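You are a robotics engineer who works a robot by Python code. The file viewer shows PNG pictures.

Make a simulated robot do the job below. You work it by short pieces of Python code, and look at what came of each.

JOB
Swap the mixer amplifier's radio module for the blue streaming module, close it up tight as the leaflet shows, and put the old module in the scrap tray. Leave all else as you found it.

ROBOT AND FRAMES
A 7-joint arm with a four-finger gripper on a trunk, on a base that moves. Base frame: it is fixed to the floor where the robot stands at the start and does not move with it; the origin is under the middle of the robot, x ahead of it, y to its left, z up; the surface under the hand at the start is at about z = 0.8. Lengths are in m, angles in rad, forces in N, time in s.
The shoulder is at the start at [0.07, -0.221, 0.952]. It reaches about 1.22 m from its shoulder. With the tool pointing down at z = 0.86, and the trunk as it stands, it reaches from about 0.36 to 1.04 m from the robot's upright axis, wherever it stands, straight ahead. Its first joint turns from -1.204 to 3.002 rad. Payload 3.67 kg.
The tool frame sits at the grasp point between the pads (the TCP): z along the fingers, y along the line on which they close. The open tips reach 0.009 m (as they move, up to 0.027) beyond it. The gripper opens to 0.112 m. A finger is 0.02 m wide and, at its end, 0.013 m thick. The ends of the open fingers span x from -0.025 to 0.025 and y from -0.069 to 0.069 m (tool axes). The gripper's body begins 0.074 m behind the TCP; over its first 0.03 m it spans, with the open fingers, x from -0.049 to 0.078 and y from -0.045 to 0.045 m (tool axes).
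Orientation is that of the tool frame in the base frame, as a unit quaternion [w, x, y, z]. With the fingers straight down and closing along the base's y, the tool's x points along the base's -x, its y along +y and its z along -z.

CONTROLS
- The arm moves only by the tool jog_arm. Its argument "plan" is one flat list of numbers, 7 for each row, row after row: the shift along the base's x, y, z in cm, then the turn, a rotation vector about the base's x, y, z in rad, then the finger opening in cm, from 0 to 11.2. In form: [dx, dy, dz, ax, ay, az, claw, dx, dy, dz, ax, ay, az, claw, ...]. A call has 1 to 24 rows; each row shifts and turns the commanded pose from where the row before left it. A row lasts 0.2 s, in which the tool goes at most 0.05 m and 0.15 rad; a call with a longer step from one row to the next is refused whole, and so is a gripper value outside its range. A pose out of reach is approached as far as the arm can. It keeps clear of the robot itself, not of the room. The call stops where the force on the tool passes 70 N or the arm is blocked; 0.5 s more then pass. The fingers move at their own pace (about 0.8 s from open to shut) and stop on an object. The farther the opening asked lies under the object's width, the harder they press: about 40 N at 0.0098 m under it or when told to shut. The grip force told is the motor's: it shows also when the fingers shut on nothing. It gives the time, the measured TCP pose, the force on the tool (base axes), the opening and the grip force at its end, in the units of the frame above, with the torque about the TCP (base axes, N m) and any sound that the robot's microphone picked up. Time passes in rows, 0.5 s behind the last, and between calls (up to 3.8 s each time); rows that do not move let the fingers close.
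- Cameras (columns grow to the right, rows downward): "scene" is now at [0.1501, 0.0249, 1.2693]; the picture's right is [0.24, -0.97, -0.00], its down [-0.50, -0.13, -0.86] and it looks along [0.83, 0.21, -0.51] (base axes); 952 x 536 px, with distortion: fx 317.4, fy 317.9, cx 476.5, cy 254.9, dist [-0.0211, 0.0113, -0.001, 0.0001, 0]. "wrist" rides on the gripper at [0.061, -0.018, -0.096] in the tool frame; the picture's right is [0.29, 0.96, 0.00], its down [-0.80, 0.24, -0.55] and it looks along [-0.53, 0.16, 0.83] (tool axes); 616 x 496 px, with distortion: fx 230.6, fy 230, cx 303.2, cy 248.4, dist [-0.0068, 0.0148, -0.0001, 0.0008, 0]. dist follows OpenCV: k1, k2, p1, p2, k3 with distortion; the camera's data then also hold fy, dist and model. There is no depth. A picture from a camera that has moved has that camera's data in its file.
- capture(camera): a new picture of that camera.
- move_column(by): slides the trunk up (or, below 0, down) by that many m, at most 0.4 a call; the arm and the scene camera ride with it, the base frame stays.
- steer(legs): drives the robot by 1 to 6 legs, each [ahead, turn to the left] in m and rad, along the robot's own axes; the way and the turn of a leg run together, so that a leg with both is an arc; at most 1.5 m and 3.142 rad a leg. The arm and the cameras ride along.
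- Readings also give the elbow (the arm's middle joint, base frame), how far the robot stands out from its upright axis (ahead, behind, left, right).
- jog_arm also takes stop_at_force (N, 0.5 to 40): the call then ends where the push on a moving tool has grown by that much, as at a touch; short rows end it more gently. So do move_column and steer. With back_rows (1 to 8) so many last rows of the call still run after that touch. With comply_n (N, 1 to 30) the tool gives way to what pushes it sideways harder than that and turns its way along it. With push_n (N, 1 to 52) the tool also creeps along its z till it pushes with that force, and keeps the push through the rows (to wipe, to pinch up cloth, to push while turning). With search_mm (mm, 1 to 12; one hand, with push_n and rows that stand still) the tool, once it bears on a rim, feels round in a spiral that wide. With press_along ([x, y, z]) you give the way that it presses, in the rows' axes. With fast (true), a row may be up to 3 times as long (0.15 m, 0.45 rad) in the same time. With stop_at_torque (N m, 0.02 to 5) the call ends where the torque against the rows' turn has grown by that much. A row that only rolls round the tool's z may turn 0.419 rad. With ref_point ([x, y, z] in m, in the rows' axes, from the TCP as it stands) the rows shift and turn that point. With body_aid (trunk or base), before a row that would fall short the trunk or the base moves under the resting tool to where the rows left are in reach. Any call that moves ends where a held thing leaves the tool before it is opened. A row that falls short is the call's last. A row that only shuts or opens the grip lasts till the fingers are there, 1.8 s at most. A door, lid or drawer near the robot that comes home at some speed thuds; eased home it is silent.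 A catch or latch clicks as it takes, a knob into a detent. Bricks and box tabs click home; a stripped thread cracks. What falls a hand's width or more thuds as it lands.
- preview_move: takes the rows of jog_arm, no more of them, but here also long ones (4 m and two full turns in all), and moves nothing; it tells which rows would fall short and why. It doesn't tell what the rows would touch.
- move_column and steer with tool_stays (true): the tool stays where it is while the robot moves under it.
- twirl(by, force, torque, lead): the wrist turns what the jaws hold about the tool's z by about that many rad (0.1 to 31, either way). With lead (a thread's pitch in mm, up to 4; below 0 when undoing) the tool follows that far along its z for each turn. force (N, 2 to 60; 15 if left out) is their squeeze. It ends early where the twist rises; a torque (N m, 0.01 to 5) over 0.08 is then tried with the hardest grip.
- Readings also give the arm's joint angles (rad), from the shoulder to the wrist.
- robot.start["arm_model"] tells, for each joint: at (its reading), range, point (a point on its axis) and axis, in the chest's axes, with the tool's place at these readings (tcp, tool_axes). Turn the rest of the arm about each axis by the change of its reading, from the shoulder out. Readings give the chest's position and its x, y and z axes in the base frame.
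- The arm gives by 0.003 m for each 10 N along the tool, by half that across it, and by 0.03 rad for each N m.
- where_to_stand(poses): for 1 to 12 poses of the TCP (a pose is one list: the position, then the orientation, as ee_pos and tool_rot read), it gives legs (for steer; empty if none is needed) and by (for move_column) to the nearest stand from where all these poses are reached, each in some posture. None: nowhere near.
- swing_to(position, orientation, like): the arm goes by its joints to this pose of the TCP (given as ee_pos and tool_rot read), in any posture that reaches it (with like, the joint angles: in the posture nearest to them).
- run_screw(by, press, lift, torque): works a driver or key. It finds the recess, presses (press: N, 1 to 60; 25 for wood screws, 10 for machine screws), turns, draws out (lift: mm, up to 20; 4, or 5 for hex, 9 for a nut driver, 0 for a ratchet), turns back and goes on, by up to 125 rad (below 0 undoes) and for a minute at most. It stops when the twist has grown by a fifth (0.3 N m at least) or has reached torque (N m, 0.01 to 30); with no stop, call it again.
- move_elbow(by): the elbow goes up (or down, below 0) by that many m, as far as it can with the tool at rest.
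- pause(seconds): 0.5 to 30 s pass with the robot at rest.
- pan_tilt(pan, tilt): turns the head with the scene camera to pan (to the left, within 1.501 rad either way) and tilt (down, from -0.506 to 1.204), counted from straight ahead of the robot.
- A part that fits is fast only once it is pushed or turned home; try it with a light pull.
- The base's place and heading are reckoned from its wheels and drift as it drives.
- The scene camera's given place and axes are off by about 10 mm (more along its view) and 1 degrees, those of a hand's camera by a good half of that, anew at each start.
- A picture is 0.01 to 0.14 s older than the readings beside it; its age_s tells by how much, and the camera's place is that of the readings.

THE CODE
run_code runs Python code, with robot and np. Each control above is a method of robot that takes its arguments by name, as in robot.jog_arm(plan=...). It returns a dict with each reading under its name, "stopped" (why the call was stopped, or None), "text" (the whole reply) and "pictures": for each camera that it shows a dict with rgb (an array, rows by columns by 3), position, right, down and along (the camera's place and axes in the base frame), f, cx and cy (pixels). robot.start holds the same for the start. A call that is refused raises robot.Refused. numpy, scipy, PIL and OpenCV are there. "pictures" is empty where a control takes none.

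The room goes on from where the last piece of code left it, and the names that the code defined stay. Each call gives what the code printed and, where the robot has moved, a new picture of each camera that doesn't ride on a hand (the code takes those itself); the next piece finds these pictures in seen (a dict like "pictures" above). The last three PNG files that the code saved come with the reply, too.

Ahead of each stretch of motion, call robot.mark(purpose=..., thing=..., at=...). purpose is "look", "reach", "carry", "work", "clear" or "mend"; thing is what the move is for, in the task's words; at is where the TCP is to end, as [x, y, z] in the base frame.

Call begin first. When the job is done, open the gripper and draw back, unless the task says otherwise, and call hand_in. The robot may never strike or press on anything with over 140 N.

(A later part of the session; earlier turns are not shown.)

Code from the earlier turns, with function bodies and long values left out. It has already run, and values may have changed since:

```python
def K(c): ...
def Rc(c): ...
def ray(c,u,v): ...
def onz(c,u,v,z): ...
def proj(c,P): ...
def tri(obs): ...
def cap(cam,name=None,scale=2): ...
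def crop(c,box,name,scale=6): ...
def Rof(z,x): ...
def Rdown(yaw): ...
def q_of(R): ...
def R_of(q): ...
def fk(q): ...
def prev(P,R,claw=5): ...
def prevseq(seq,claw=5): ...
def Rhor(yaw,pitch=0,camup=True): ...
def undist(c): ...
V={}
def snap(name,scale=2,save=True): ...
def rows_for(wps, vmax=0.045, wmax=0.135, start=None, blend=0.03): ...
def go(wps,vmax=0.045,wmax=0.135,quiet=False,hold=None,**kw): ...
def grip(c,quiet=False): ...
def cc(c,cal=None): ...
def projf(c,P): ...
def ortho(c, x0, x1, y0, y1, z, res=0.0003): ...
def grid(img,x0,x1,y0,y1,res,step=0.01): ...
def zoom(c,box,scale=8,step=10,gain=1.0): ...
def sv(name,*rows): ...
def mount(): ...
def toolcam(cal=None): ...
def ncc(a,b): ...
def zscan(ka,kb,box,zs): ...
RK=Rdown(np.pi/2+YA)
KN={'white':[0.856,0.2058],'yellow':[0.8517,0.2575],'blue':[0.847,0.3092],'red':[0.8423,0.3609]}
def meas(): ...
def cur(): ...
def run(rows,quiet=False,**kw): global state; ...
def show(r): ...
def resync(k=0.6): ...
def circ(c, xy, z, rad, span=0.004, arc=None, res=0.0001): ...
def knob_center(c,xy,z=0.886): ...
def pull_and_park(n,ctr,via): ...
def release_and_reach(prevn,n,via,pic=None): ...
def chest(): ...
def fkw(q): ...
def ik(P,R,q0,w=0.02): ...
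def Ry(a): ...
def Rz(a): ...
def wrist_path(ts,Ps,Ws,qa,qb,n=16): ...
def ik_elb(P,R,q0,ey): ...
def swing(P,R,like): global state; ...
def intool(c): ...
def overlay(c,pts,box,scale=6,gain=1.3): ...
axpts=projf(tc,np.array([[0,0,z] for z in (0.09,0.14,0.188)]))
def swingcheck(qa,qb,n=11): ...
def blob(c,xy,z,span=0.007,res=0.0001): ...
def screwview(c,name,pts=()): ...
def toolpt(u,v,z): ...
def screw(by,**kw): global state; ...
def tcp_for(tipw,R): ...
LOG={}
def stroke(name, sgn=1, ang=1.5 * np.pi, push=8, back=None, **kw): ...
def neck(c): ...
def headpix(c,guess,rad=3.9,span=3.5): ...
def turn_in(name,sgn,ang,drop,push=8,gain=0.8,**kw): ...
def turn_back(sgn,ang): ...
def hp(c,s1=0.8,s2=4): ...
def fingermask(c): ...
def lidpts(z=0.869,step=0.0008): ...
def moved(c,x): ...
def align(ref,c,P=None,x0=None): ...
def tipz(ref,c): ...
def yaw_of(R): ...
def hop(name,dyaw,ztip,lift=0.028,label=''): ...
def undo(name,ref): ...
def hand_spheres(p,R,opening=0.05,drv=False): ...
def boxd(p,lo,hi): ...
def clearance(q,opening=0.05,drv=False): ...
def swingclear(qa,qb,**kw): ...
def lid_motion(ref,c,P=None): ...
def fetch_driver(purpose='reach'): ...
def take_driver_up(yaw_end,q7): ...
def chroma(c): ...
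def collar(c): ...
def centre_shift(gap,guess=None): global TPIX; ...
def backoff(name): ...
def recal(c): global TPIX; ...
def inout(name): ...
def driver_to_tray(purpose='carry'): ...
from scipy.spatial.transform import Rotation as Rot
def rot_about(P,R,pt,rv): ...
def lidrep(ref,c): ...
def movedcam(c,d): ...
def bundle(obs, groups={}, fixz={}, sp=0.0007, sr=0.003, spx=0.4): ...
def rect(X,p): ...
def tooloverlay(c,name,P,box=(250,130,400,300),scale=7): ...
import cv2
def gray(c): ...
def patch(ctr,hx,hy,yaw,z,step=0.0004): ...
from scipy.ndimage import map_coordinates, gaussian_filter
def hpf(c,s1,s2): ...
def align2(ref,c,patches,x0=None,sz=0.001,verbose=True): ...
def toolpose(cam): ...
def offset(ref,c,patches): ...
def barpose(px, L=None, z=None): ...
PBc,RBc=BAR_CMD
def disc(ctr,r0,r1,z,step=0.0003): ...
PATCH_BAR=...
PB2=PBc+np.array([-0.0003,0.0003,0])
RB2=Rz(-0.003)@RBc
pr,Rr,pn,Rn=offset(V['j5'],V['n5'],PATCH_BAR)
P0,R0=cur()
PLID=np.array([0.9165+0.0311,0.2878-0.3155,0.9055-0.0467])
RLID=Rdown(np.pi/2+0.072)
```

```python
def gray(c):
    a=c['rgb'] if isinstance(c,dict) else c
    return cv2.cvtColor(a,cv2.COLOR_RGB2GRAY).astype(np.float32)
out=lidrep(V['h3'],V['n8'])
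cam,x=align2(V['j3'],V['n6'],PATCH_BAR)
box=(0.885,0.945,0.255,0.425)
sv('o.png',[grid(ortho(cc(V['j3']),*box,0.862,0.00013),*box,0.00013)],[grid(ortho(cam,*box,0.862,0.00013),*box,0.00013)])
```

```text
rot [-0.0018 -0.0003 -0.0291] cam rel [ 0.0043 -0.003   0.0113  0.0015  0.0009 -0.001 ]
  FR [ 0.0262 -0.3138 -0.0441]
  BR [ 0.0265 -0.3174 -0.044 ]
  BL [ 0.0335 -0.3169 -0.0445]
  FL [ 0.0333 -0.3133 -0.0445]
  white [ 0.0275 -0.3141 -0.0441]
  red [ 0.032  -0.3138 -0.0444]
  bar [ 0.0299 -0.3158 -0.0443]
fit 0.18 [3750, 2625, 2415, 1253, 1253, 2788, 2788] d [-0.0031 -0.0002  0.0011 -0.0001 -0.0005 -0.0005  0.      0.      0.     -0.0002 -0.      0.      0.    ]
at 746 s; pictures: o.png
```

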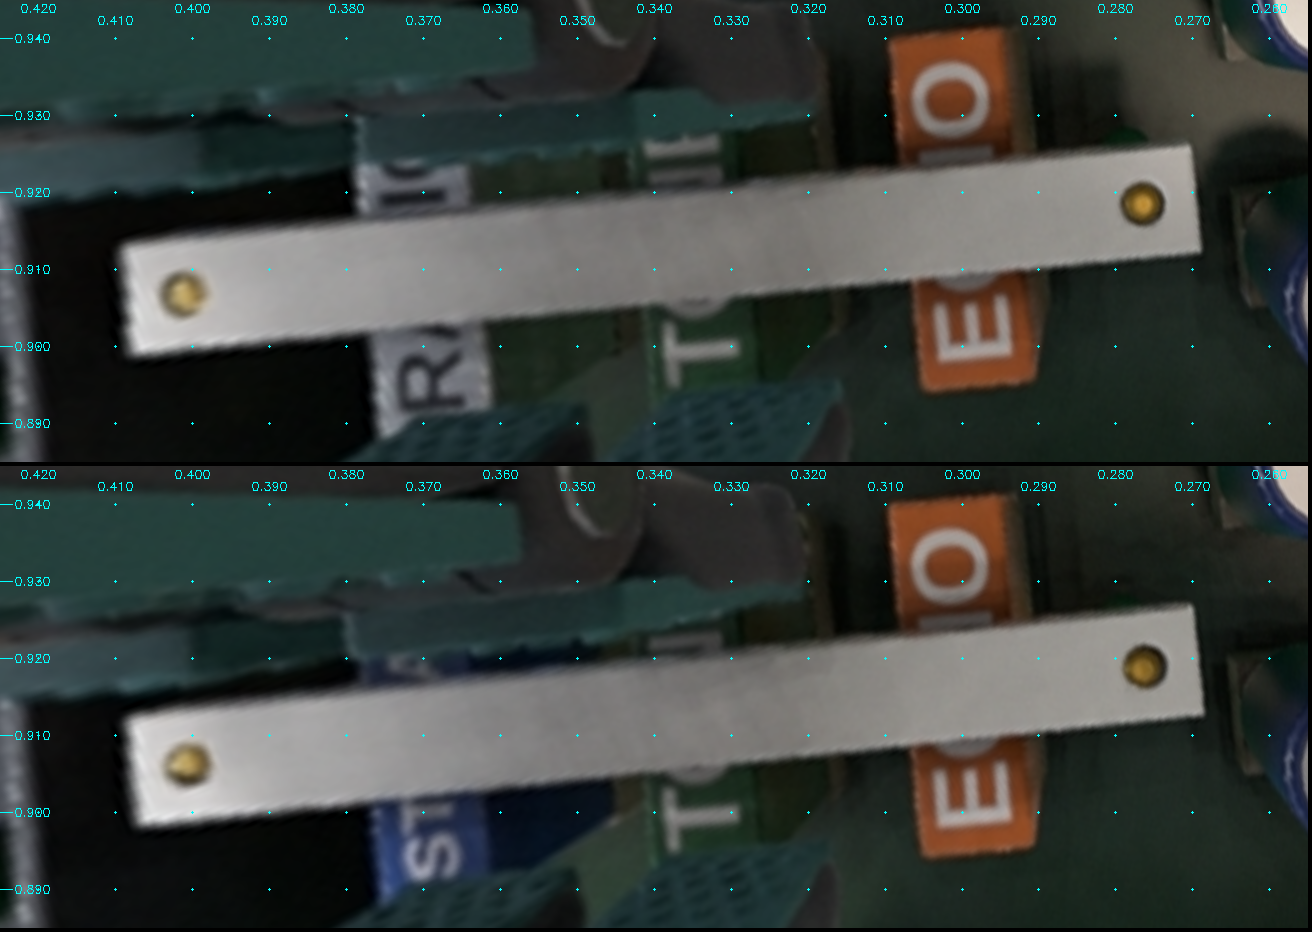

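```python
PLID=np.array([0.9462,-0.028,0.860]); RLID=Rdown(np.pi/2+0.066)
r=go([(PLID+np.array([0,0,0.015]),RLID,3.0),(PLID,RLID,2.6)],vmax=0.02)
c=snap('q1',save=False)
r=grip(0)
c=snap('q2',save=True)
out=lidrep(V['g7'],V['q2'])
```

```text
pos [0.9447, -0.0272, 0.8591] q [-0.002, 0.728, -0.685, -0.002] F [-1.1, -0.2, 0.6] T [0.02, -0.01, -0.01] open 0.0258 grip 0.6 J [1.925, 0.449, 0.375, 1.44, -0.853, -0.689, -1.19] elb [0.6401, -0.143, 1.4361] t 747.0
  > stops so far: 1
pos [0.945, -0.0272, 0.8588] q [-0.001, 0.729, -0.685, 0.001] F [-1.1, 0.8, 0.3] T [0.34, 0.07, 0.11] open 0.0091 grip 40.3 J [1.925, 0.443, 0.37, 1.44, -0.857, -0.686, -1.183] elb [0.6404, -0.1394, 1.4367] t 747.6
  > mean force: [-0.35, 0.0, 0.17]
  > stops so far: 1
rot [ 0.0023 -0.0007 -0.0251] cam rel [ 0.0008 -0.003   0.0004 -0.0003  0.0004 -0.0007]
  FR [ 0.0264 -0.3142 -0.0466]
  BR [ 0.0266 -0.3173 -0.0465]
  BL [ 0.0327 -0.3168 -0.0459]
  FL [ 0.0325 -0.3137 -0.046 ]
  white [ 0.0275 -0.3144 -0.0465]
  red [ 0.0314 -0.3141 -0.0461]
  bar [ 0.0295 -0.316  -0.0462]
at 748 s; pictures: scene, q2.png
```

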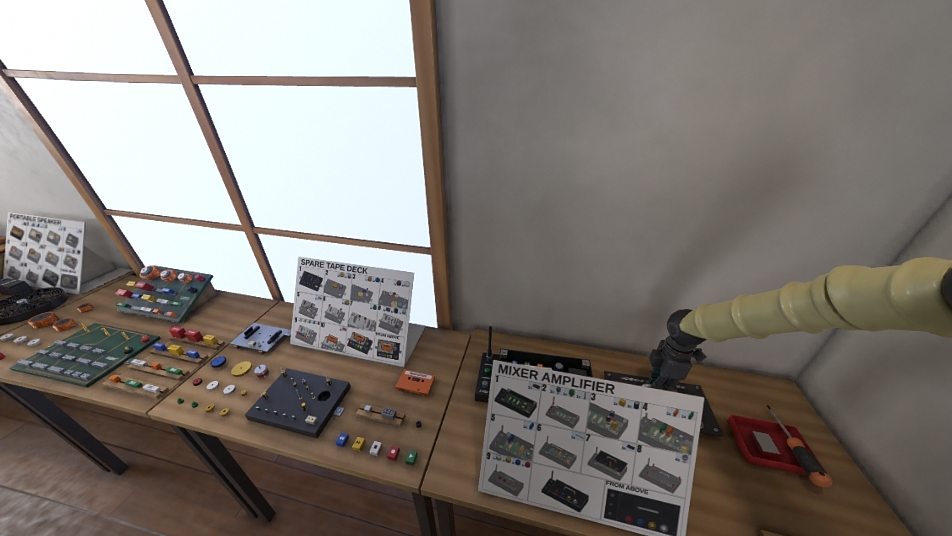

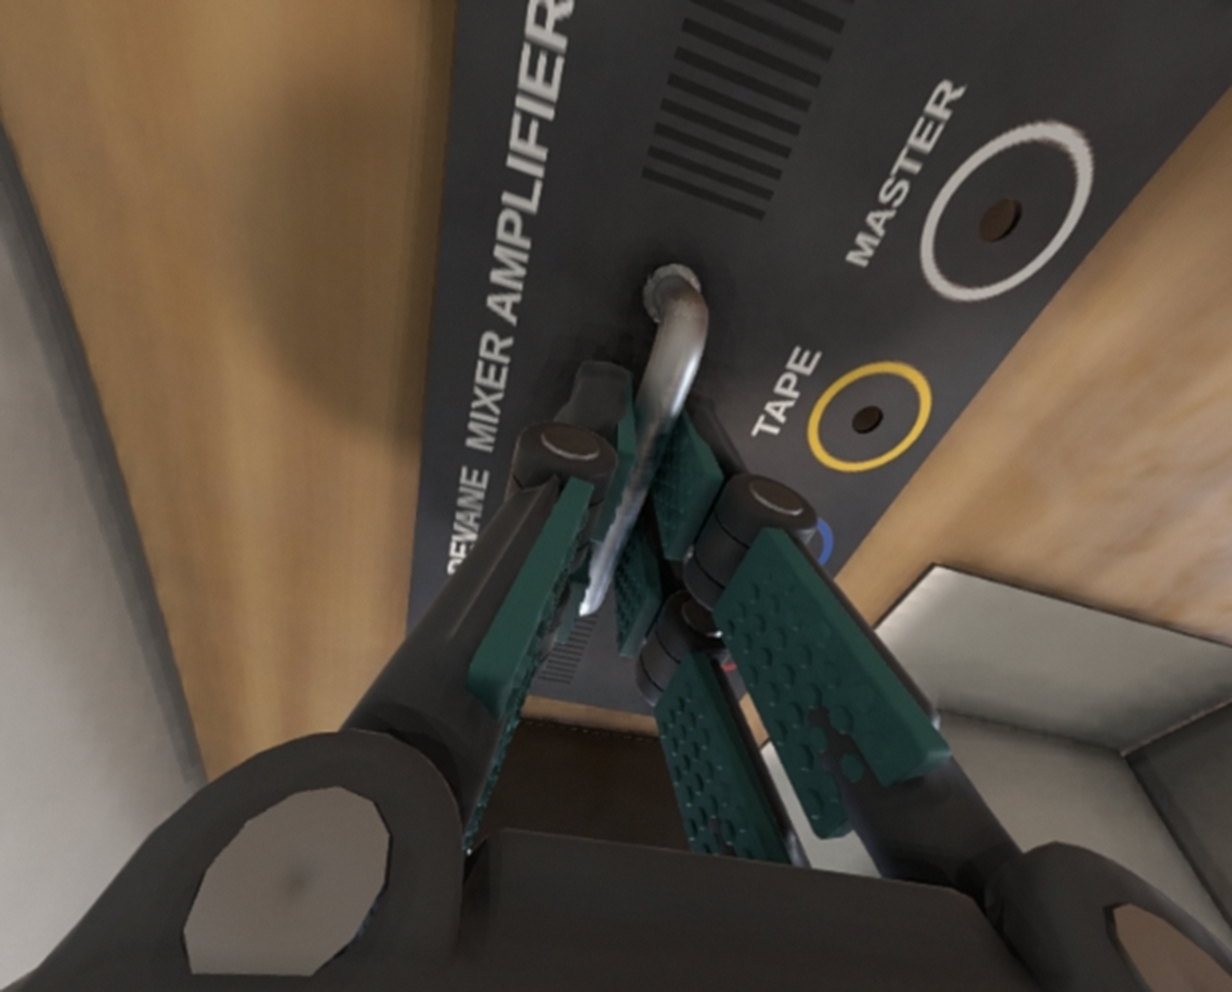

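```python
P0,R0=cur()
PT0=np.array([0.9165,0.2880,0.9048]); RT0=Rdown(np.pi/2+0.094)
robot.mark(purpose="carry", thing="lid", at=[float(x) for x in PT0])
r=go([(P0+np.array([0,0,0.003]),R0,0),(P0+np.array([0,0,0.02]),R0,0)],vmax=0.004)
c=snap('q3',save=False)
out=lidrep(V['g7'],V['q3'])
if np.abs(out[2][:3]).max()<0.03:
    r=go([(P0+np.array([0,0,0.035]),R0,0),(P0+np.array([0,0.002,0.075]),R0,0),(P0+np.array([-0.002,0.012,0.091]),R0,0),(P0+np.array([-0.004,0.035,0.096]),R0,0),
      (PT0+np.array([0.002,-0.03,0.05]),RT0,0),(PT0+np.array([0,-0.008,0.044]),RT0,0),(PT0+np.array([0,0,0.034]),RT0,0),(PT0+np.array([0,0,0.024]),RT0,0)],vmax=0.028)
    c=snap('q4',save=True)
    out=lidrep(V['g7'],V['q4'])
```

```text
pos [0.9472, -0.0275, 0.8786] q [-0.001, 0.728, -0.685, 0.002] F [-0.2, 0.0, -3.6] T [0.03, -0.07, 0.03] open 0.0091 grip 39.9 J [1.951, 0.461, 0.386, 1.457, -0.88, -0.712, -1.169] elb [0.6332, -0.1468, 1.4483] t 749.3
  > stops so far: 1
rot [-0.0003 -0.0031 -0.0246] cam rel [ 0.0005 -0.003   0.0005 -0.0003  0.0005 -0.0007]
  FR [ 0.0263 -0.3158 -0.0255]
  BR [ 0.0266 -0.3188 -0.0252]
  BL [ 0.0325 -0.3184 -0.0253]
  FL [ 0.0323 -0.3154 -0.0257]
  white [ 0.0274 -0.316  -0.0255]
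  red [ 0.0313 -0.3157 -0.0256]
  bar [ 0.0294 -0.3175 -0.0254]
pos [0.917, 0.2878, 0.9283] q [-0.002, 0.739, -0.674, -0.001] F [-0.8, 0.6, -3.5] T [0.03, -0.06, 0.0] open 0.0091 grip 39.9 J [2.004, 0.058, 0.508, 1.497, -0.766, -0.724, -0.846] elb [0.6668, 0.0561, 1.4904] t 752.9
  > stops so far: 1
rot [0.0052 0.0043 0.0051] cam rel [ 0.0004 -0.0023  0.0007 -0.0002  0.0005 -0.0007]
  FR [ 0.0004 -0.0013  0.0225]
  BR [ 0.0004 -0.0006  0.022 ]
  BL [-0.0009 -0.0008  0.0234]
  FL [-0.0008 -0.0014  0.0238]
  white [ 0.0002 -0.0012  0.0227]
  red [-0.0006 -0.0013  0.0235]
  bar [-0.0001 -0.0011  0.0228]
at 753 s; pictures: scene, q4.png
```

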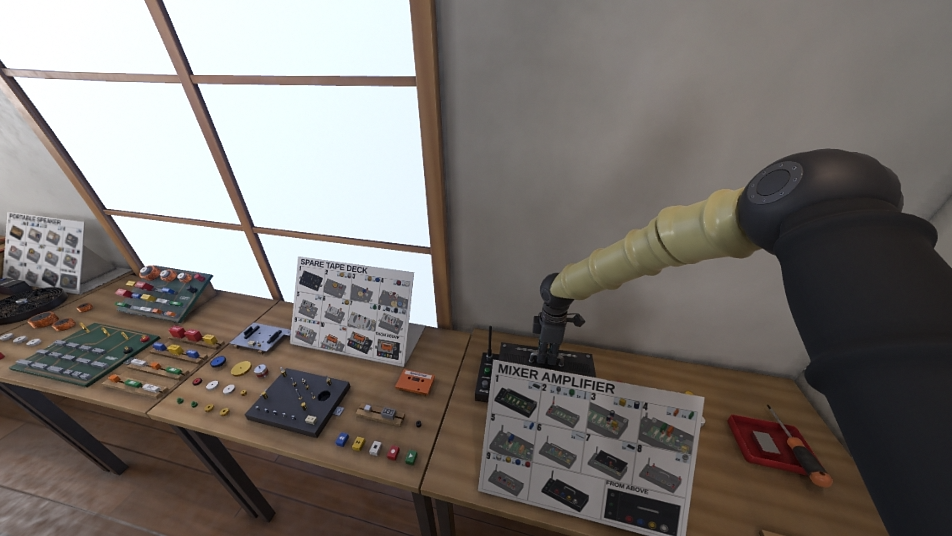

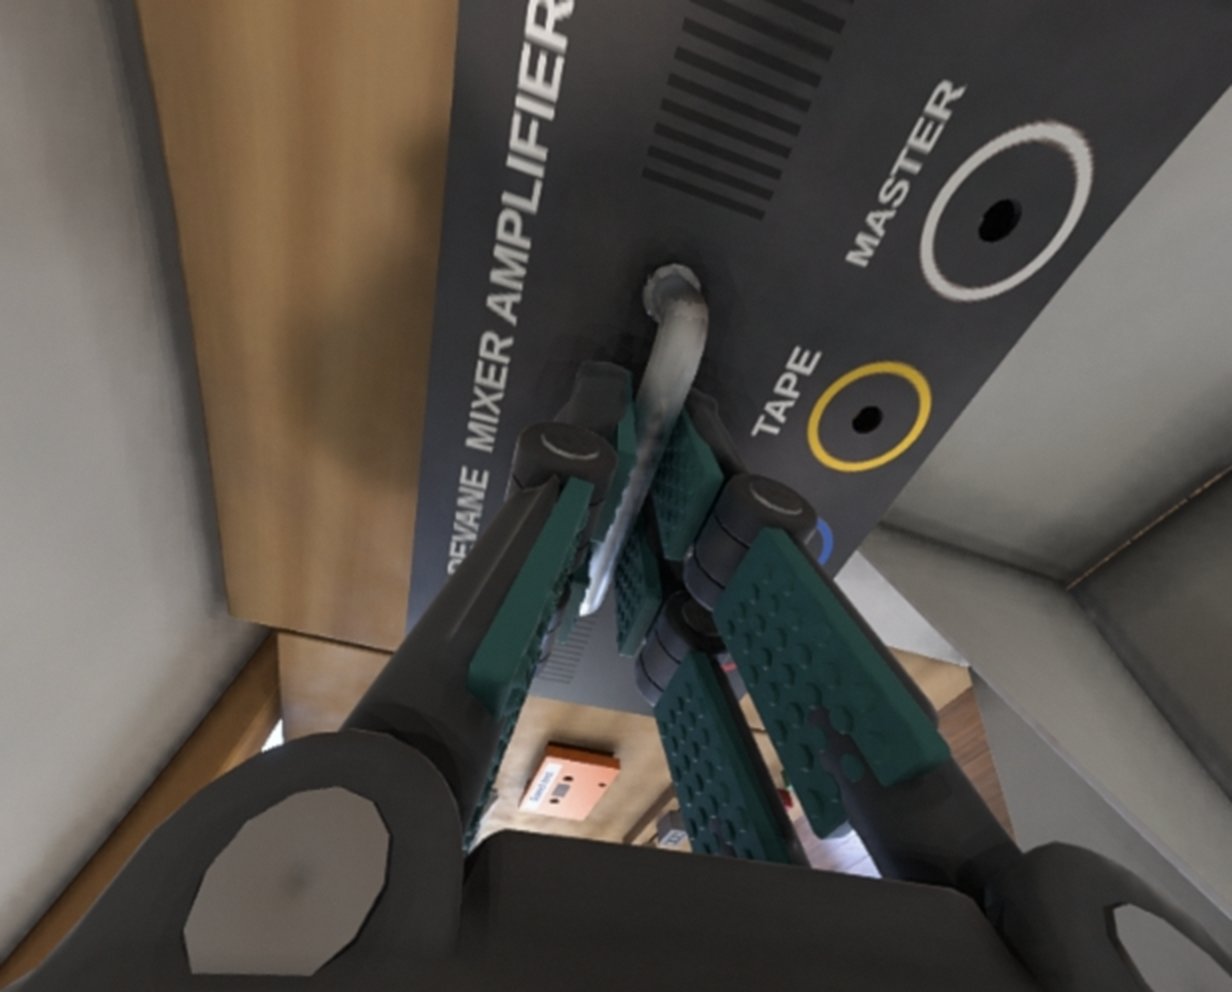

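```python
PT1=PT0+np.array([0,0.0009,0.0005]); RT1=Rot.from_rotvec([-0.003,-0.002,-0.002]).as_matrix()@RT0
robot.mark(purpose="work", thing="lid", at=[float(x) for x in PT1])
r=go([(PT1+np.array([0,0,0.018]),RT1,0),(PT1+np.array([0,0,0.0078]),RT1,0)],vmax=0.0015,stop_at_force=2.2)
c=snap('q5',save=True)
out=lidrep(V['g7'],V['q5'])
```

```text
pos [0.9169, 0.2883, 0.913] q [0.001, 0.739, -0.673, 0.003] F [-0.2, -0.9, -2.7] T [0.01, -0.07, -0.02] open 0.0091 grip 40.1 J [1.988, 0.042, 0.494, 1.491, -0.773, -0.707, -0.838] elb [0.6732, 0.0674, 1.4821] t 755.5
  > stops so far: 1
rot [-0.0024 -0.0001  0.0062] cam rel [-0.0002 -0.0019  0.0008 -0.0002  0.0006 -0.0008]
  FR [-0.001  -0.0005  0.0088]
  BR [-0.001   0.0003  0.0088]
  BL [-0.0025  0.0002  0.0082]
  FL [-0.0025 -0.0006  0.0082]
  white [-0.0012 -0.0004  0.0087]
  red [-0.0022 -0.0005  0.0083]
  bar [-0.0017  0.      0.0085]
at 756 s; pictures: scene, q5.png
```

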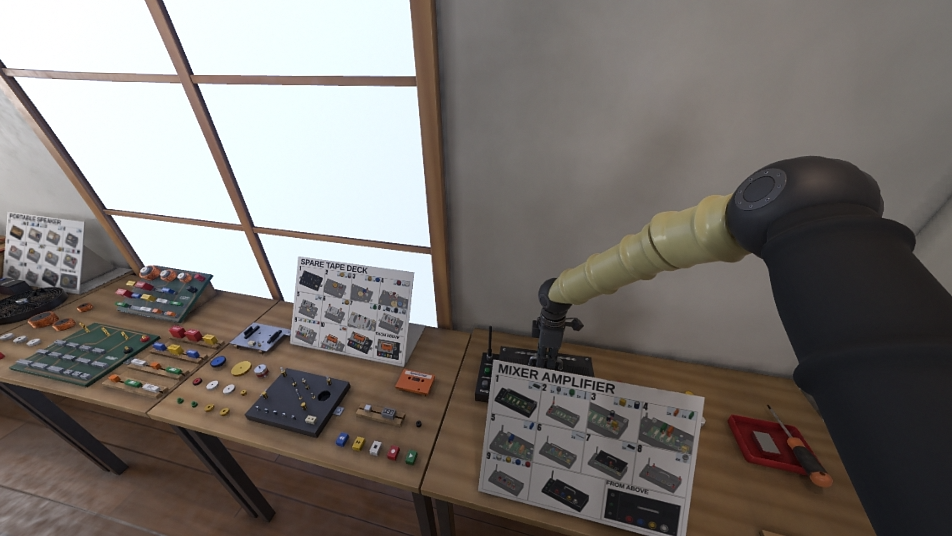

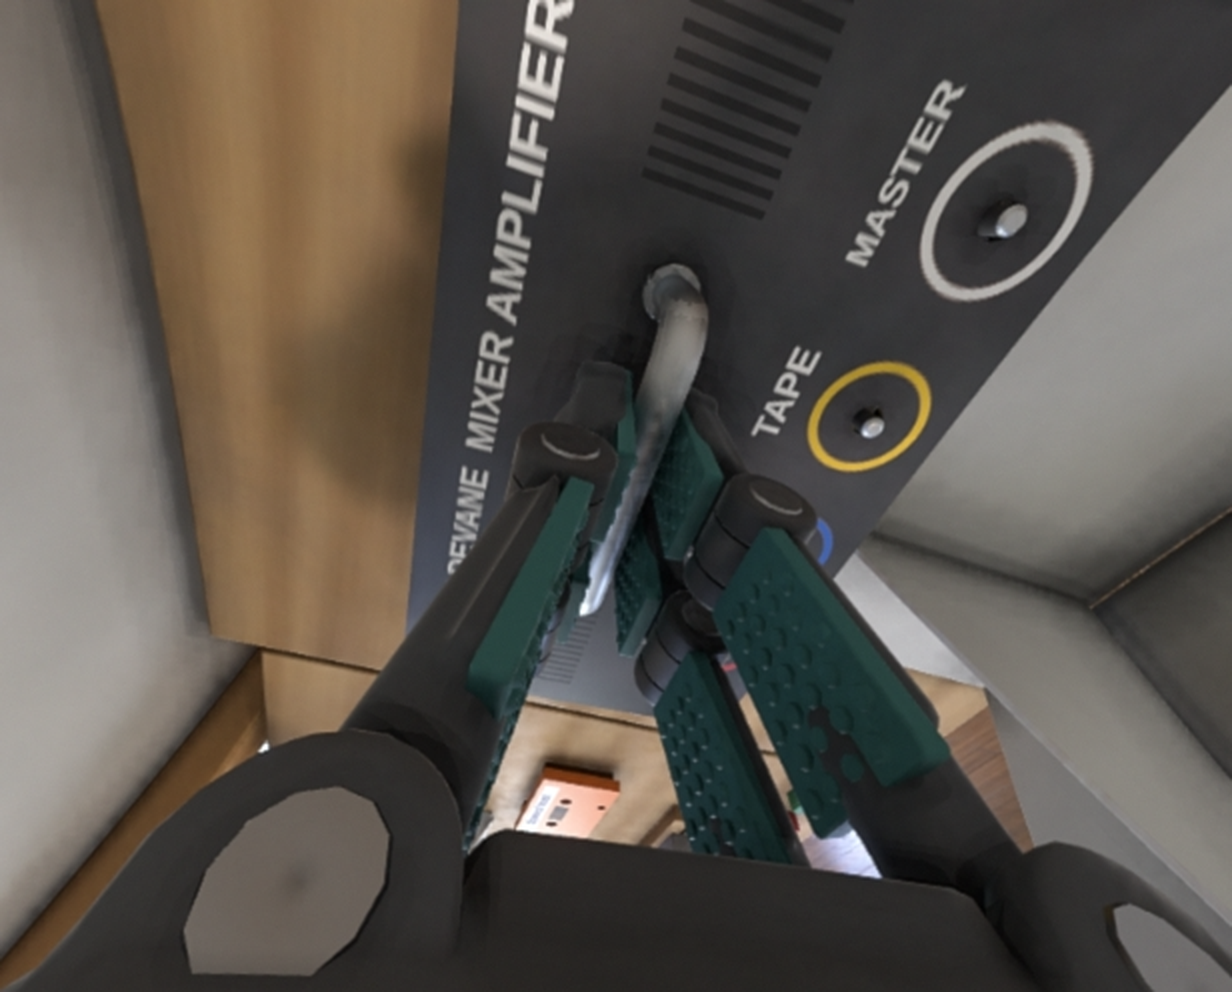

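```python
def lidcam(ref,c):
    cr=cc(ref); cn=cc(c)
    d=dict(c); 
    out=lid_motion(ref,c); Rm,fn=out[0],out[1]
    # camera of c in the frame in which the lid lies as in ref
    t=fn(np.zeros(3)); o=dict(cn)
    o['position']=Rm.T@(cn['position']-t)
    for k in ('right','down','along'): o[k]=Rm.T@cn[k]
    return o
def discfit(cam,xy,z,rad=0.0027,span=0.003):
    # centre of a bright disc on a level plane: outer edge fit by radial gradient
    res=0.00005; m=span+rad+0.002; x0,x1,y0,y1=xy[0]-m,xy[0]+m,xy[1]-m,xy[1]+m
    best=None; th=np.linspace(0,2*np.pi,48,endpoint=False); g=gray(cam)
    def samp(cx,cy,r):
        P=np.c_[cx+r*np.cos(th),cy+r*np.sin(th),np.full(48,z)]; u=projf(cam,P); return map_coordinates(g,u.T[::-1],order=3)
    from scipy.optimize import minimize
    f=lambda p:-np.mean(np.sqrt(np.clip(samp(p[0],p[1],rad-0.0005)-samp(p[0],p[1],rad+0.0005),1e-3,None)))
    gs=[(f((xy[0]+a,xy[1]+b)),xy[0]+a,xy[1]+b) for a in np.arange(-span,span+1e-9,0.0005) for b in np.arange(-span,span+1e-9,0.0005)]
    p=np.array(min(gs)[1:]); s=minimize(f,p,method='Nelder-Mead',options=dict(xatol=1e-6,fatol=1e-4,initial_simplex=[p,p+[3e-4,0],p+[0,3e-4]]))
    return s.x
cg=cc(V['g7'])
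REFS={n:discfit(cg,KN[n][:2],0.8797) for n in ('white','yellow')}
print(REFS, np.linalg.norm(REFS['white']-REFS['yellow']))
def shaftoff(c,zs):
    cl=lidcam(V['g7'],c)
    for z in zs:
        S={n:discfit(cl,REFS[n],z) for n in REFS}; d=S['yellow']-S['white']; d0=REFS['yellow']-REFS['white']
        print(round(z,4),{n:np.round((S[n]-REFS[n])*1000,2).tolist() for n in S},'sep',round((np.linalg.norm(d)-np.linalg.norm(d0))*1000,2),'yaw',round(np.arctan2(d[1],d[0])-np.arctan2(d0[1],d0[0]),4))
    return cl
cl=shaftoff(V['q5'],[0.870,0.871,0.872,0.873])
box=(0.835,0.88,0.185,0.28)
sv('o.png',[grid(ortho(cg,*box,0.869,0.00008),*box,0.00008)],[grid(ortho(cl,*box,0.869,0.00008),*box,0.00008)])
```

```text
{'white': array([0.8572, 0.2056]), 'yellow': array([0.8525, 0.2573])} 0.05190260804295682
0.87 {'white': [-0.36, 0.35], 'yellow': [-0.88, 1.04]} sep 0.73 yaw 0.0087
0.871 {'white': [0.35, 0.58], 'yellow': [-0.1, 0.81]} sep 0.27 yaw 0.0082
0.872 {'white': [1.07, 0.81], 'yellow': [0.68, 0.58]} sep -0.19 yaw 0.0078
0.873 {'white': [1.78, 1.03], 'yellow': [1.46, 0.36]} sep -0.64 yaw 0.0075
at 756 s; pictures: o.png
```

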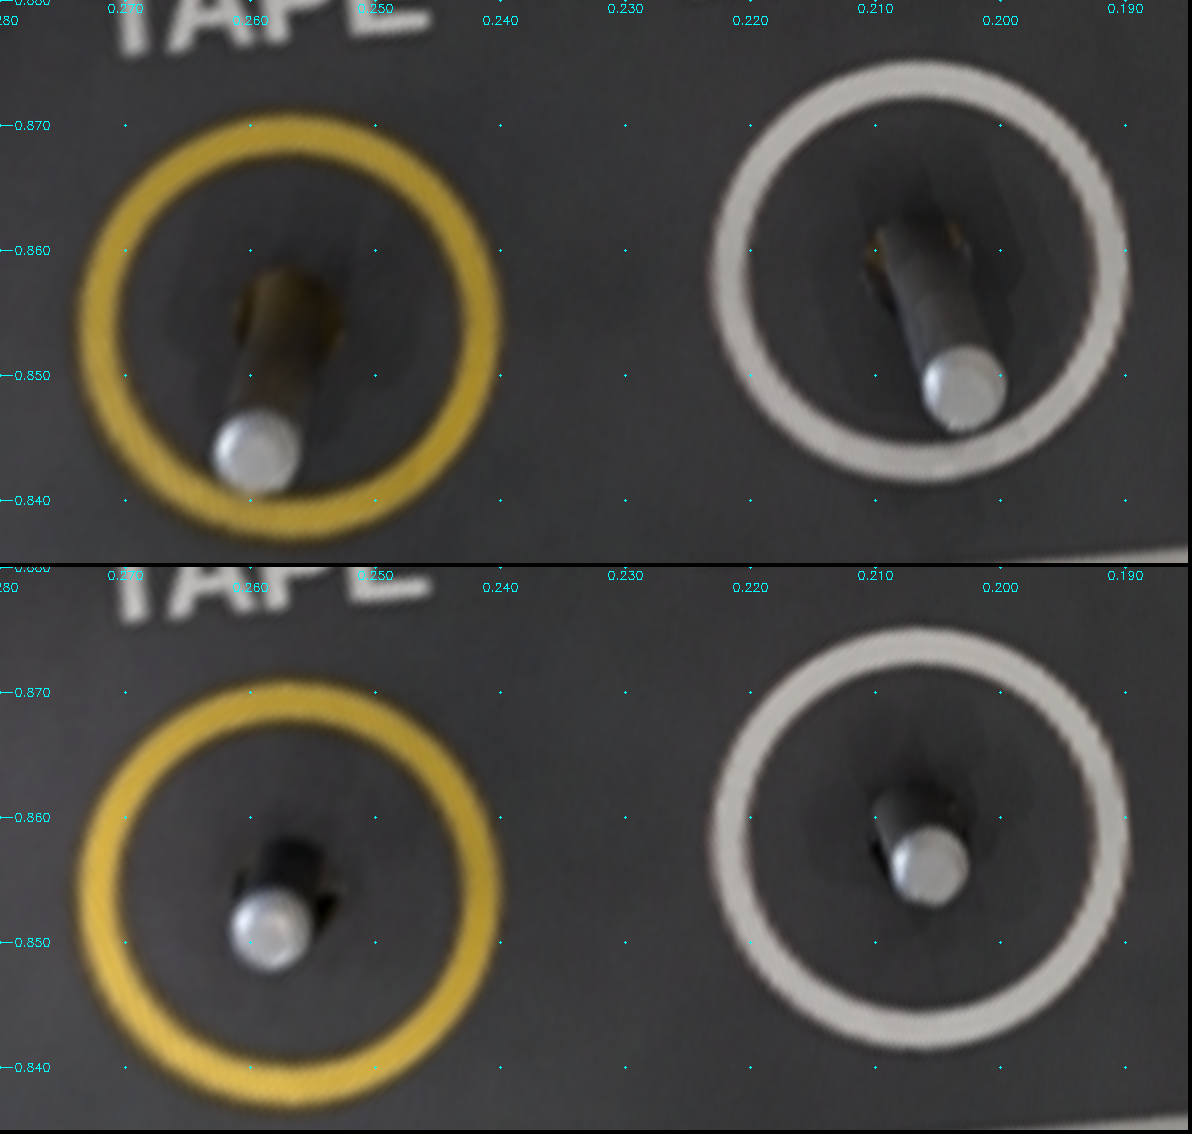

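```python
from scipy.optimize import minimize
def ringfit(cam,xy,z,rad=0.0158):
    th=np.linspace(0,2*np.pi,120,endpoint=False); g=gray(cam)
    def samp(cx,cy,r):
        P=np.c_[cx+r*np.cos(th),cy+r*np.sin(th),np.full(len(th),z)]; u=projf(cam,P); return map_coordinates(g,u.T[::-1],order=1)
    f=lambda p:-np.mean(np.sqrt(np.clip(samp(p[0],p[1],p[2]-0.0006)+samp(p[0],p[1],p[2]+0.0006)-samp(p[0],p[1],p[2]-0.0021)-samp(p[0],p[1],p[2]+0.0021),1e-3,None)))
    gs=[(f((xy[0]+a,xy[1]+b,rad)),xy[0]+a,xy[1]+b,rad) for a in np.arange(-0.004,0.0041,0.0005) for b in np.arange(-0.004,0.0041,0.0005)]
    p=np.array(min(gs)[1:]); s=minimize(f,p,method='Nelder-Mead',options=dict(xatol=1e-6,fatol=1e-4,initial_simplex=[p,p+[3e-4,0,0],p+[0,3e-4,0],p+[0,0,3e-4]]))
    return s.x
def ringoff(c,zl,proud,cam=None):
    cam=cam or cc(c)
    Rg={n:ringfit(cam,KN[n][:2],zl) for n in ('white','yellow')}; dr=Rg['yellow'][:2]-Rg['white'][:2]
    rows=[]
    for z in zl+proud+np.array([-0.001,0.001]):
        S={n:discfit(cam,Rg[n][:2],z,span=0.0025) for n in Rg}; d=S['yellow']-S['white']
        rows.append(np.r_[z-zl,np.linalg.norm(d)-np.linalg.norm(dr),S['white']-Rg['white'][:2],S['yellow']-Rg['yellow'][:2]])
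    a,b=rows; t=a[1]/(a[1]-b[1]); o=a+t*(b-a)
    print('ring sep',round(np.linalg.norm(dr),4),'yaw',round(np.arctan2(-dr[0],dr[1]),4),'proud',round(o[0],4),'shaft-ring mm: white',np.round(o[2:4]*1000,2),'yellow',np.round(o[4:]*1000,2))
    return o
for k,zl,pr_ in [('g1',0.8665,0.013),('g7',0.8665,0.013),('g6',0.8665,0.013),('g11',0.8665,0.013),('h3',0.8665,0.013),('i1',0.8665,0.013),('q5',0.875,0.005)]:
    print(k,end=' '); ringoff(V[k],zl,pr_)
```

```text
g1 ring sep 0.0518 yaw 0.0916 proud 0.0137 shaft-ring mm: white [-0.01  0.26] yellow [0.1  0.27]
g7 ring sep 0.0517 yaw 0.0883 proud 0.0136 shaft-ring mm: white [ 0.93 -0.12] yellow [ 0.82 -0.12]
g6 ring sep 0.0519 yaw 0.0904 proud 0.0138 shaft-ring mm: white [1.   0.12] yellow [0.96 0.12]
g11 ring sep 0.0519 yaw 0.0939 proud 0.0138 shaft-ring mm: white [1.03 0.84] yellow [1.19 0.85]
h3 ring sep 0.0518 yaw 0.0942 proud 0.0137 shaft-ring mm: white [1.49 0.72] yellow [1.64 0.74]
i1 ring sep 0.0521 yaw 0.0999 proud 0.0139 shaft-ring mm: white [1.69 0.59] yellow [1.72 0.59]
q5 ring sep 0.0518 yaw 0.0917 proud 0.0055 shaft-ring mm: white [1.67 0.64] yellow [1.1  0.59]
at 756 s; pictures: none, as the robot has not moved
```

```python
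P0,R0=cur()
r=go([(P0+np.array([0.001,0.0009,-0.0005]),Rz(0.008)@R0,0),(P0+np.array([0.001,0.0009,-0.003]),Rz(0.008)@R0,0)],vmax=0.0012,wmax=0.006,stop_at_force=2.5)
c=snap('q6',save=False)
out=lidrep(V['g7'],V['q6'])
o=ringoff(V['q6'],0.8717,0.0085)
cl=lidcam(V['g7'],V['q6'])
sv('o.png',[grid(ortho(cl,*box,0.8665,0.00008),*box,0.00008)])
```

```text
pos [0.9171, 0.2898, 0.9105] q [0.0, 0.742, -0.671, 0.003] F [0.1, 0.4, -3.5] T [0.0, -0.05, 0.03] open 0.0091 grip 40.2 J [1.983, 0.042, 0.494, 1.485, -0.775, -0.707, -0.846] elb [0.6725, 0.0664, 1.4787] t 756.7
  > stops so far: 1
rot [-0.0029 -0.0019  0.0125] cam rel [-0.0002 -0.0018  0.0008 -0.0002  0.0006 -0.0008]
  FR [ 0.0003 -0.001   0.0075]
  BR [0.0002 0.0005 0.0077]
  BL [-0.0029  0.0003  0.007 ]
  FL [-0.0027 -0.0013  0.0068]
  white [-0.0002 -0.0009  0.0074]
  red [-0.0022 -0.0011  0.0069]
  bar [-0.0013 -0.0001  0.0073]
ring sep 0.0525 yaw 0.0977 proud 0.0089 shaft-ring mm: white [-0.51  0.89] yellow [-0.38  0.9 ]
at 757 s; pictures: scene, o.png
```

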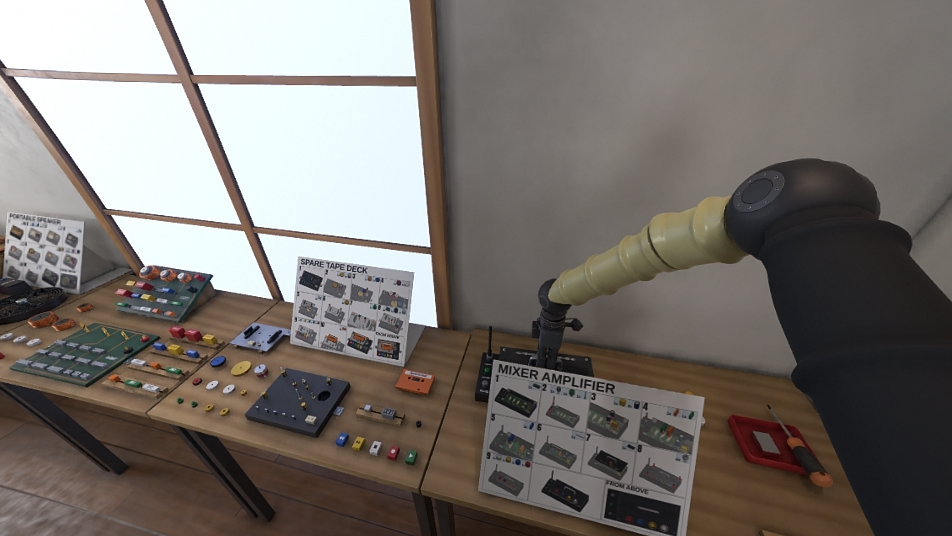

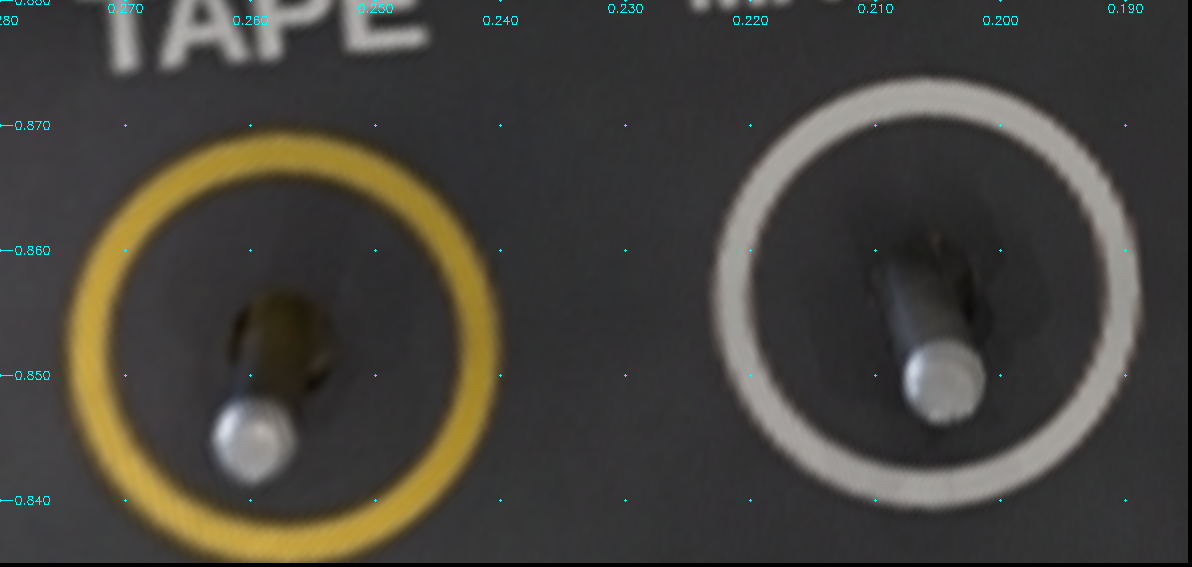

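```python
P0,R0=cur()
d=np.array([-0.0004,0.0006,0])
r=go([(P0+d+np.array([0,0,-0.0006]),R0,0),(P0+d+np.array([0,0,-0.0065]),R0,0)],vmax=0.001,stop_at_force=4)
r=robot.pause(seconds=0.5); print(r['text'][:190])
c=snap('q7',save=True)
out=lidrep(V['g7'],V['q7'])
o=ringoff(V['q7'],0.8668,0.0135)
```

```text
pos [0.9168, 0.2902, 0.9049] q [0.001, 0.742, -0.671, 0.003] F [0.0, -0.1, -1.7] T [0.17, -0.01, 0.03] open 0.0091 grip 40.0 J [1.974, 0.038, 0.492, 1.48, -0.775, -0.703, -0.846] elb [0.6716, 0.0667, 1.4758] t 759.0
  > stops so far: 1
  > stopped in row 8: the force on the tool changed by as much as was asked; the commanded pose now lies on the row's line, as far along as the tool got
clock: 759.5
ee_pos: [0.9173, 0.292, 0.9052]
tool_rot: [0.001, 0.742, -0.671, 0.003]
wrist_force: [0.4, -1.8, -2.5]
mean force: [-0.26, -0.03, -1.69]
torque: [-0.24, -0.05, -0.19]
opening: 0
rot [ 0.0021 -0.0013  0.0151] cam rel [-0.0043 -0.0018  0.0003 -0.0002  0.0009 -0.0005]
  FR [0.0029 0.0011 0.0007]
  BR [0.0028 0.003  0.0009]
  BL [-0.0009  0.0027  0.0014]
  FL [-0.0007  0.0008  0.0012]
  white [0.0023 0.0013 0.0008]
  red [-0.0001  0.001   0.0011]
  bar [0.001  0.0021 0.0011]
ring sep 0.052 yaw 0.1043 proud 0.0134 shaft-ring mm: white [-0.33 -0.5 ] yellow [ 0.05 -0.46]
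at 760 s; pictures: scene, q7.png
```

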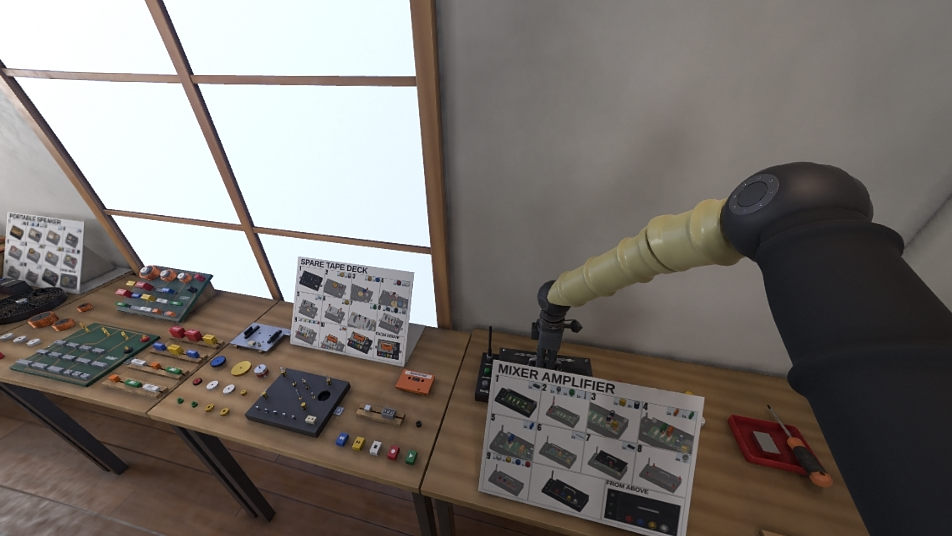

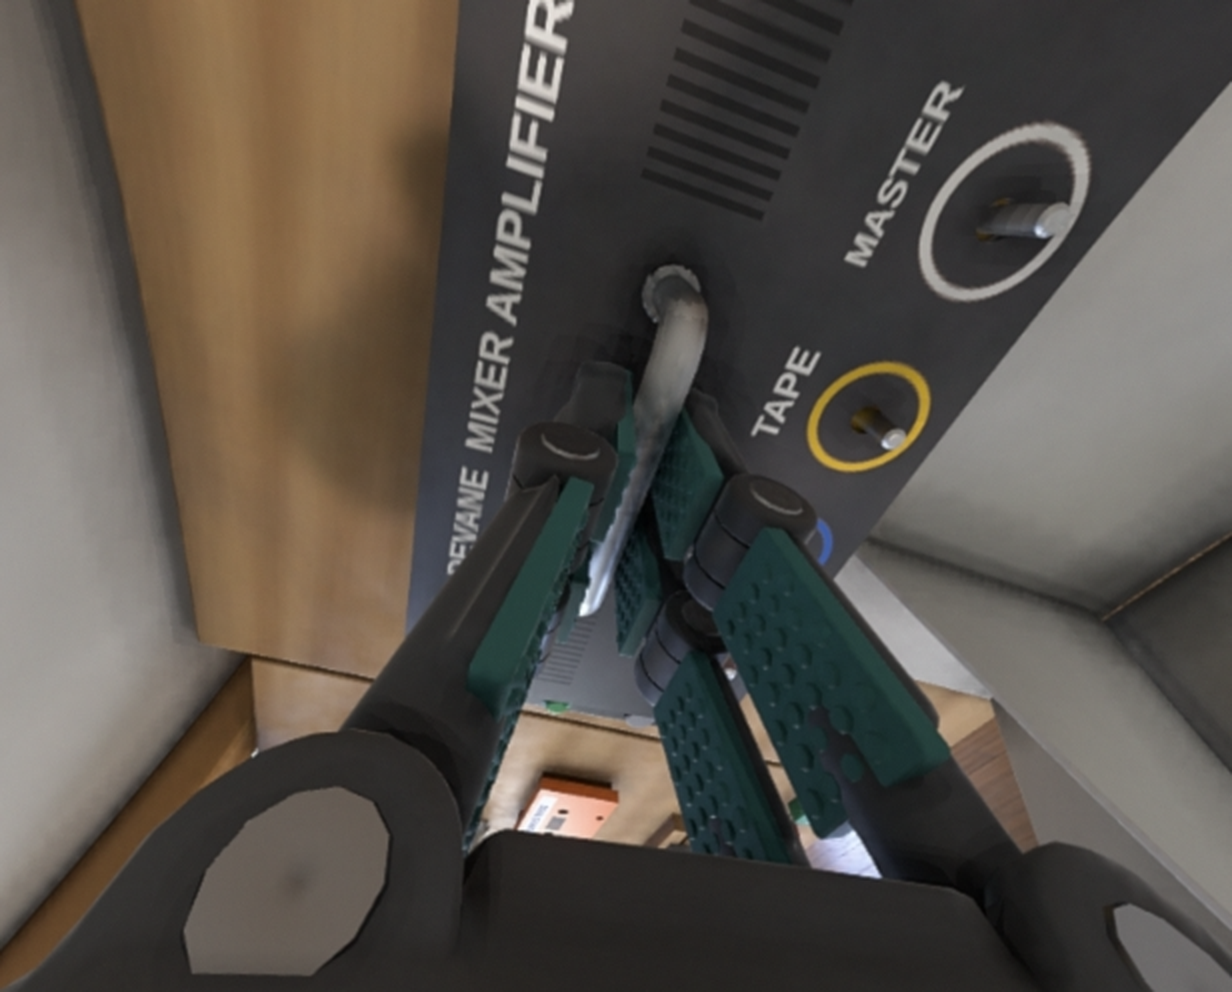

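```python
P0,R0=cur()
r=run([[0,-0.06,-0.05,0,0,-0.002,0],[0]*6+[0]],quiet=True)
robot.mark(purpose="clear", thing="lid", at=[float(x) for x in P0+np.array([0,0,0.06])])
r=run([[0]*6+[1.2],[0]*6+[2.2],[0]*6+[3.0]])
c=snap('q8',save=False)
o=ringoff(V['q8'],0.8665,0.0135)
r=go([(P0+np.array([0,0,0.04]),R0,3.4),([0.918,0.265,0.985],Rdown(1.6),4.0),([0.92,0.20,1.0],Rdown(1.5),4.4)])
c=snap('q9',save=True)
box=(0.80,1.0,0.13,0.47)
sv('o.png',[grid(ortho(cc(V['q9']),*box,0.872,0.0003),*box,0.0003)])
```

```text
pos [0.9171, 0.2907, 0.9041] q [0.001, 0.742, -0.67, 0.003] F [-0.4, 0.0, 1.1] T [0.04, 0.03, 0.0] open 0.0299 grip 0.2 J [1.974, 0.037, 0.49, 1.48, -0.775, -0.702, -0.846] elb [0.6722, 0.068, 1.4779] t 761.8
  > mean force: [-0.03, -0.04, -0.21]
  > stops so far: 1
ring sep 0.052 yaw 0.1034 proud 0.0136 shaft-ring mm: white [-0.02  0.1 ] yellow [0.29 0.13]
pos [0.9193, 0.1992, 1.0012] q [0.003, -0.681, 0.732, 0.001] F [0.5, 0.0, -0.1] T [-0.02, 0.02, -0.03] open 0.0435 grip 0.1 J [2.138, 0.182, 0.456, 1.59, -0.724, -0.754, -0.805] elb [0.6316, -0.0087, 1.5516] t 763.3
  > stops so far: 1
at 763 s; pictures: scene, q9.png, o.png
```

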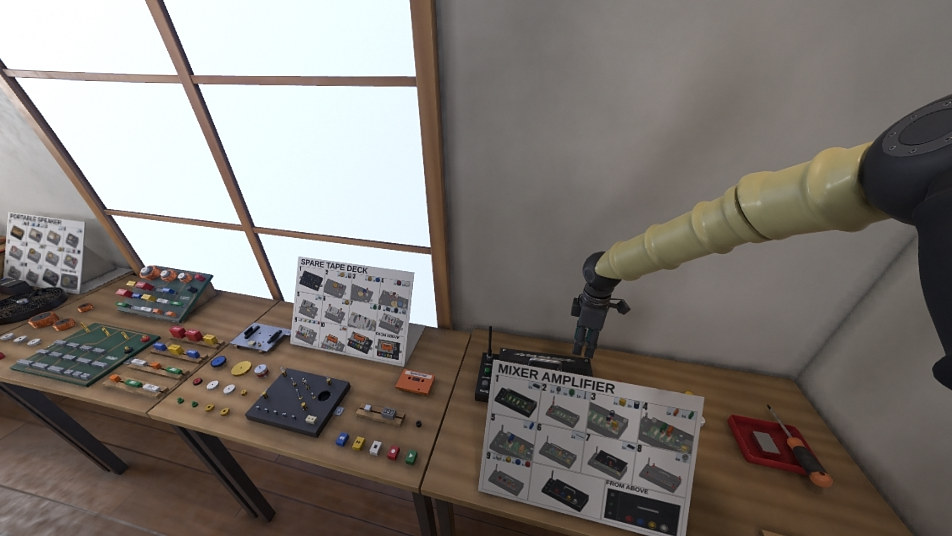

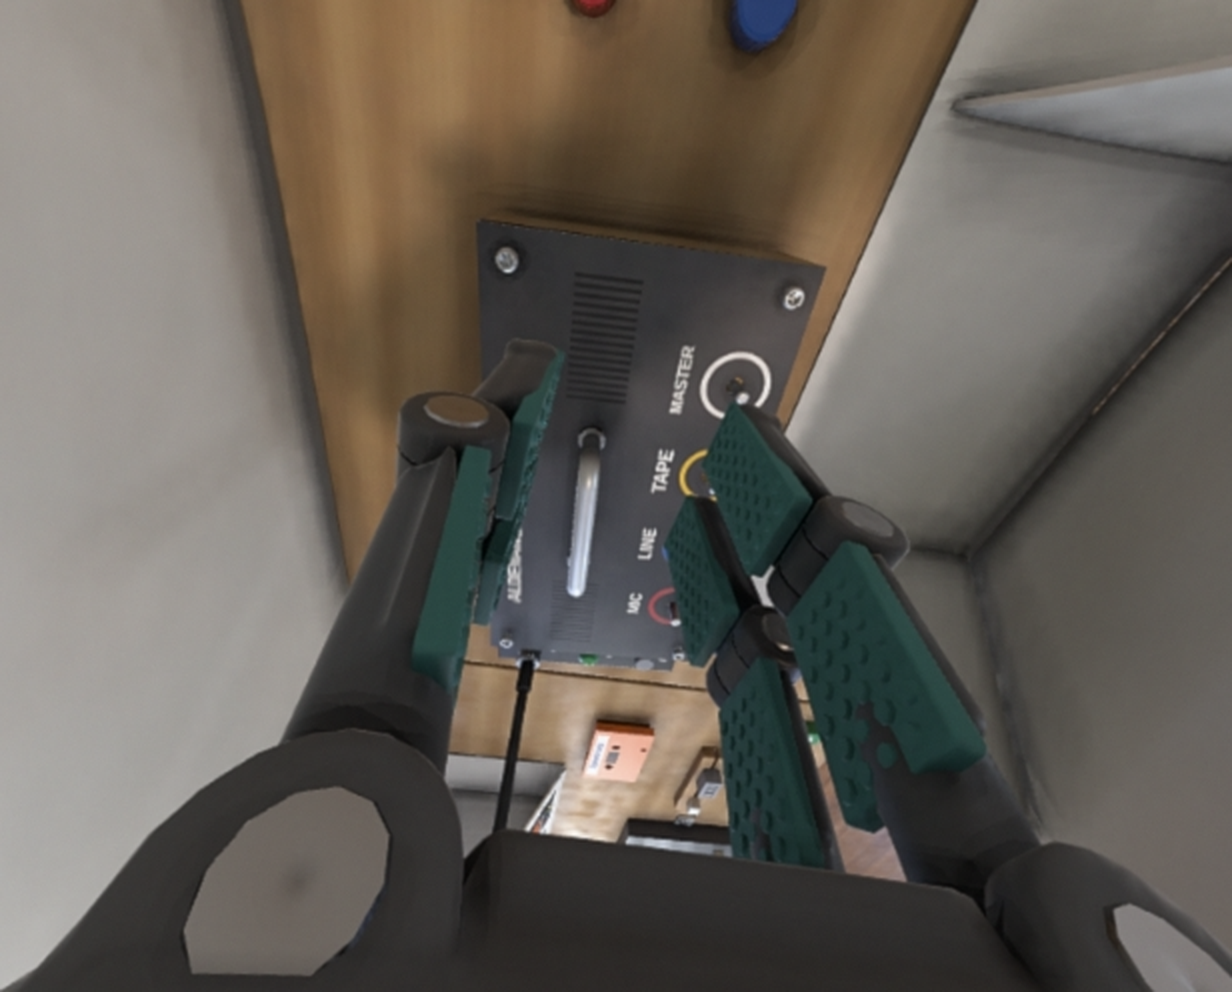

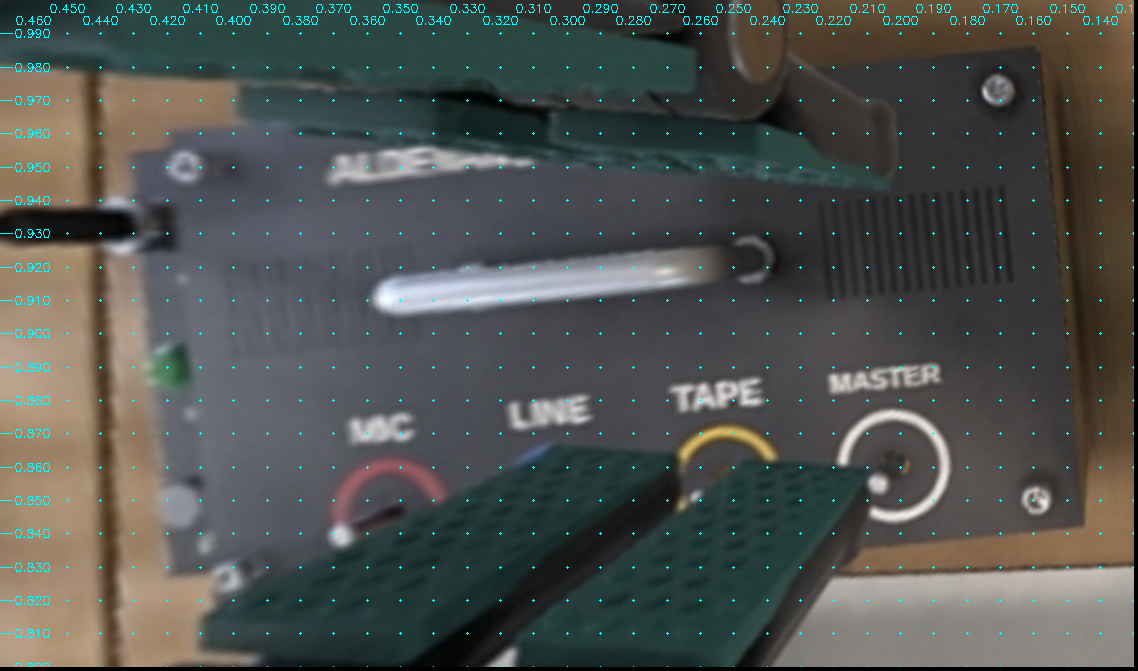

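```python
print(axpts if 'axpts' in globals() else None)
print(LOG)
box=(0.76,1.0,-0.36,-0.28)
ims=[]
for k in ['k16','k18','h2']:
    ims.append(grid(ortho(cc(V[k]),*box,0.840,0.0003),*box,0.0003))
sv('o.png',ims)
```

```text
[[307.5001 191.0444]
 [306.5714 173.3908]
 [305.9585 161.7152]]
{'BR': [1.063, 1.0623, 1.0634, 1.0639, 1.0649, 1.0641, 1.0649, 1.0642, 1.0639], 'BL': [1.0618, 1.0627, 1.0625, 1.0627, 1.0647, 1.0647, 1.0645], 'FL': [1.0623, 1.0619, 1.0631, 1.0635, 1.0632, 1.0641, 1.065], 'FR': [1.0634, 1.0662, 1.0625]}
at 763 s; pictures: o.png
```

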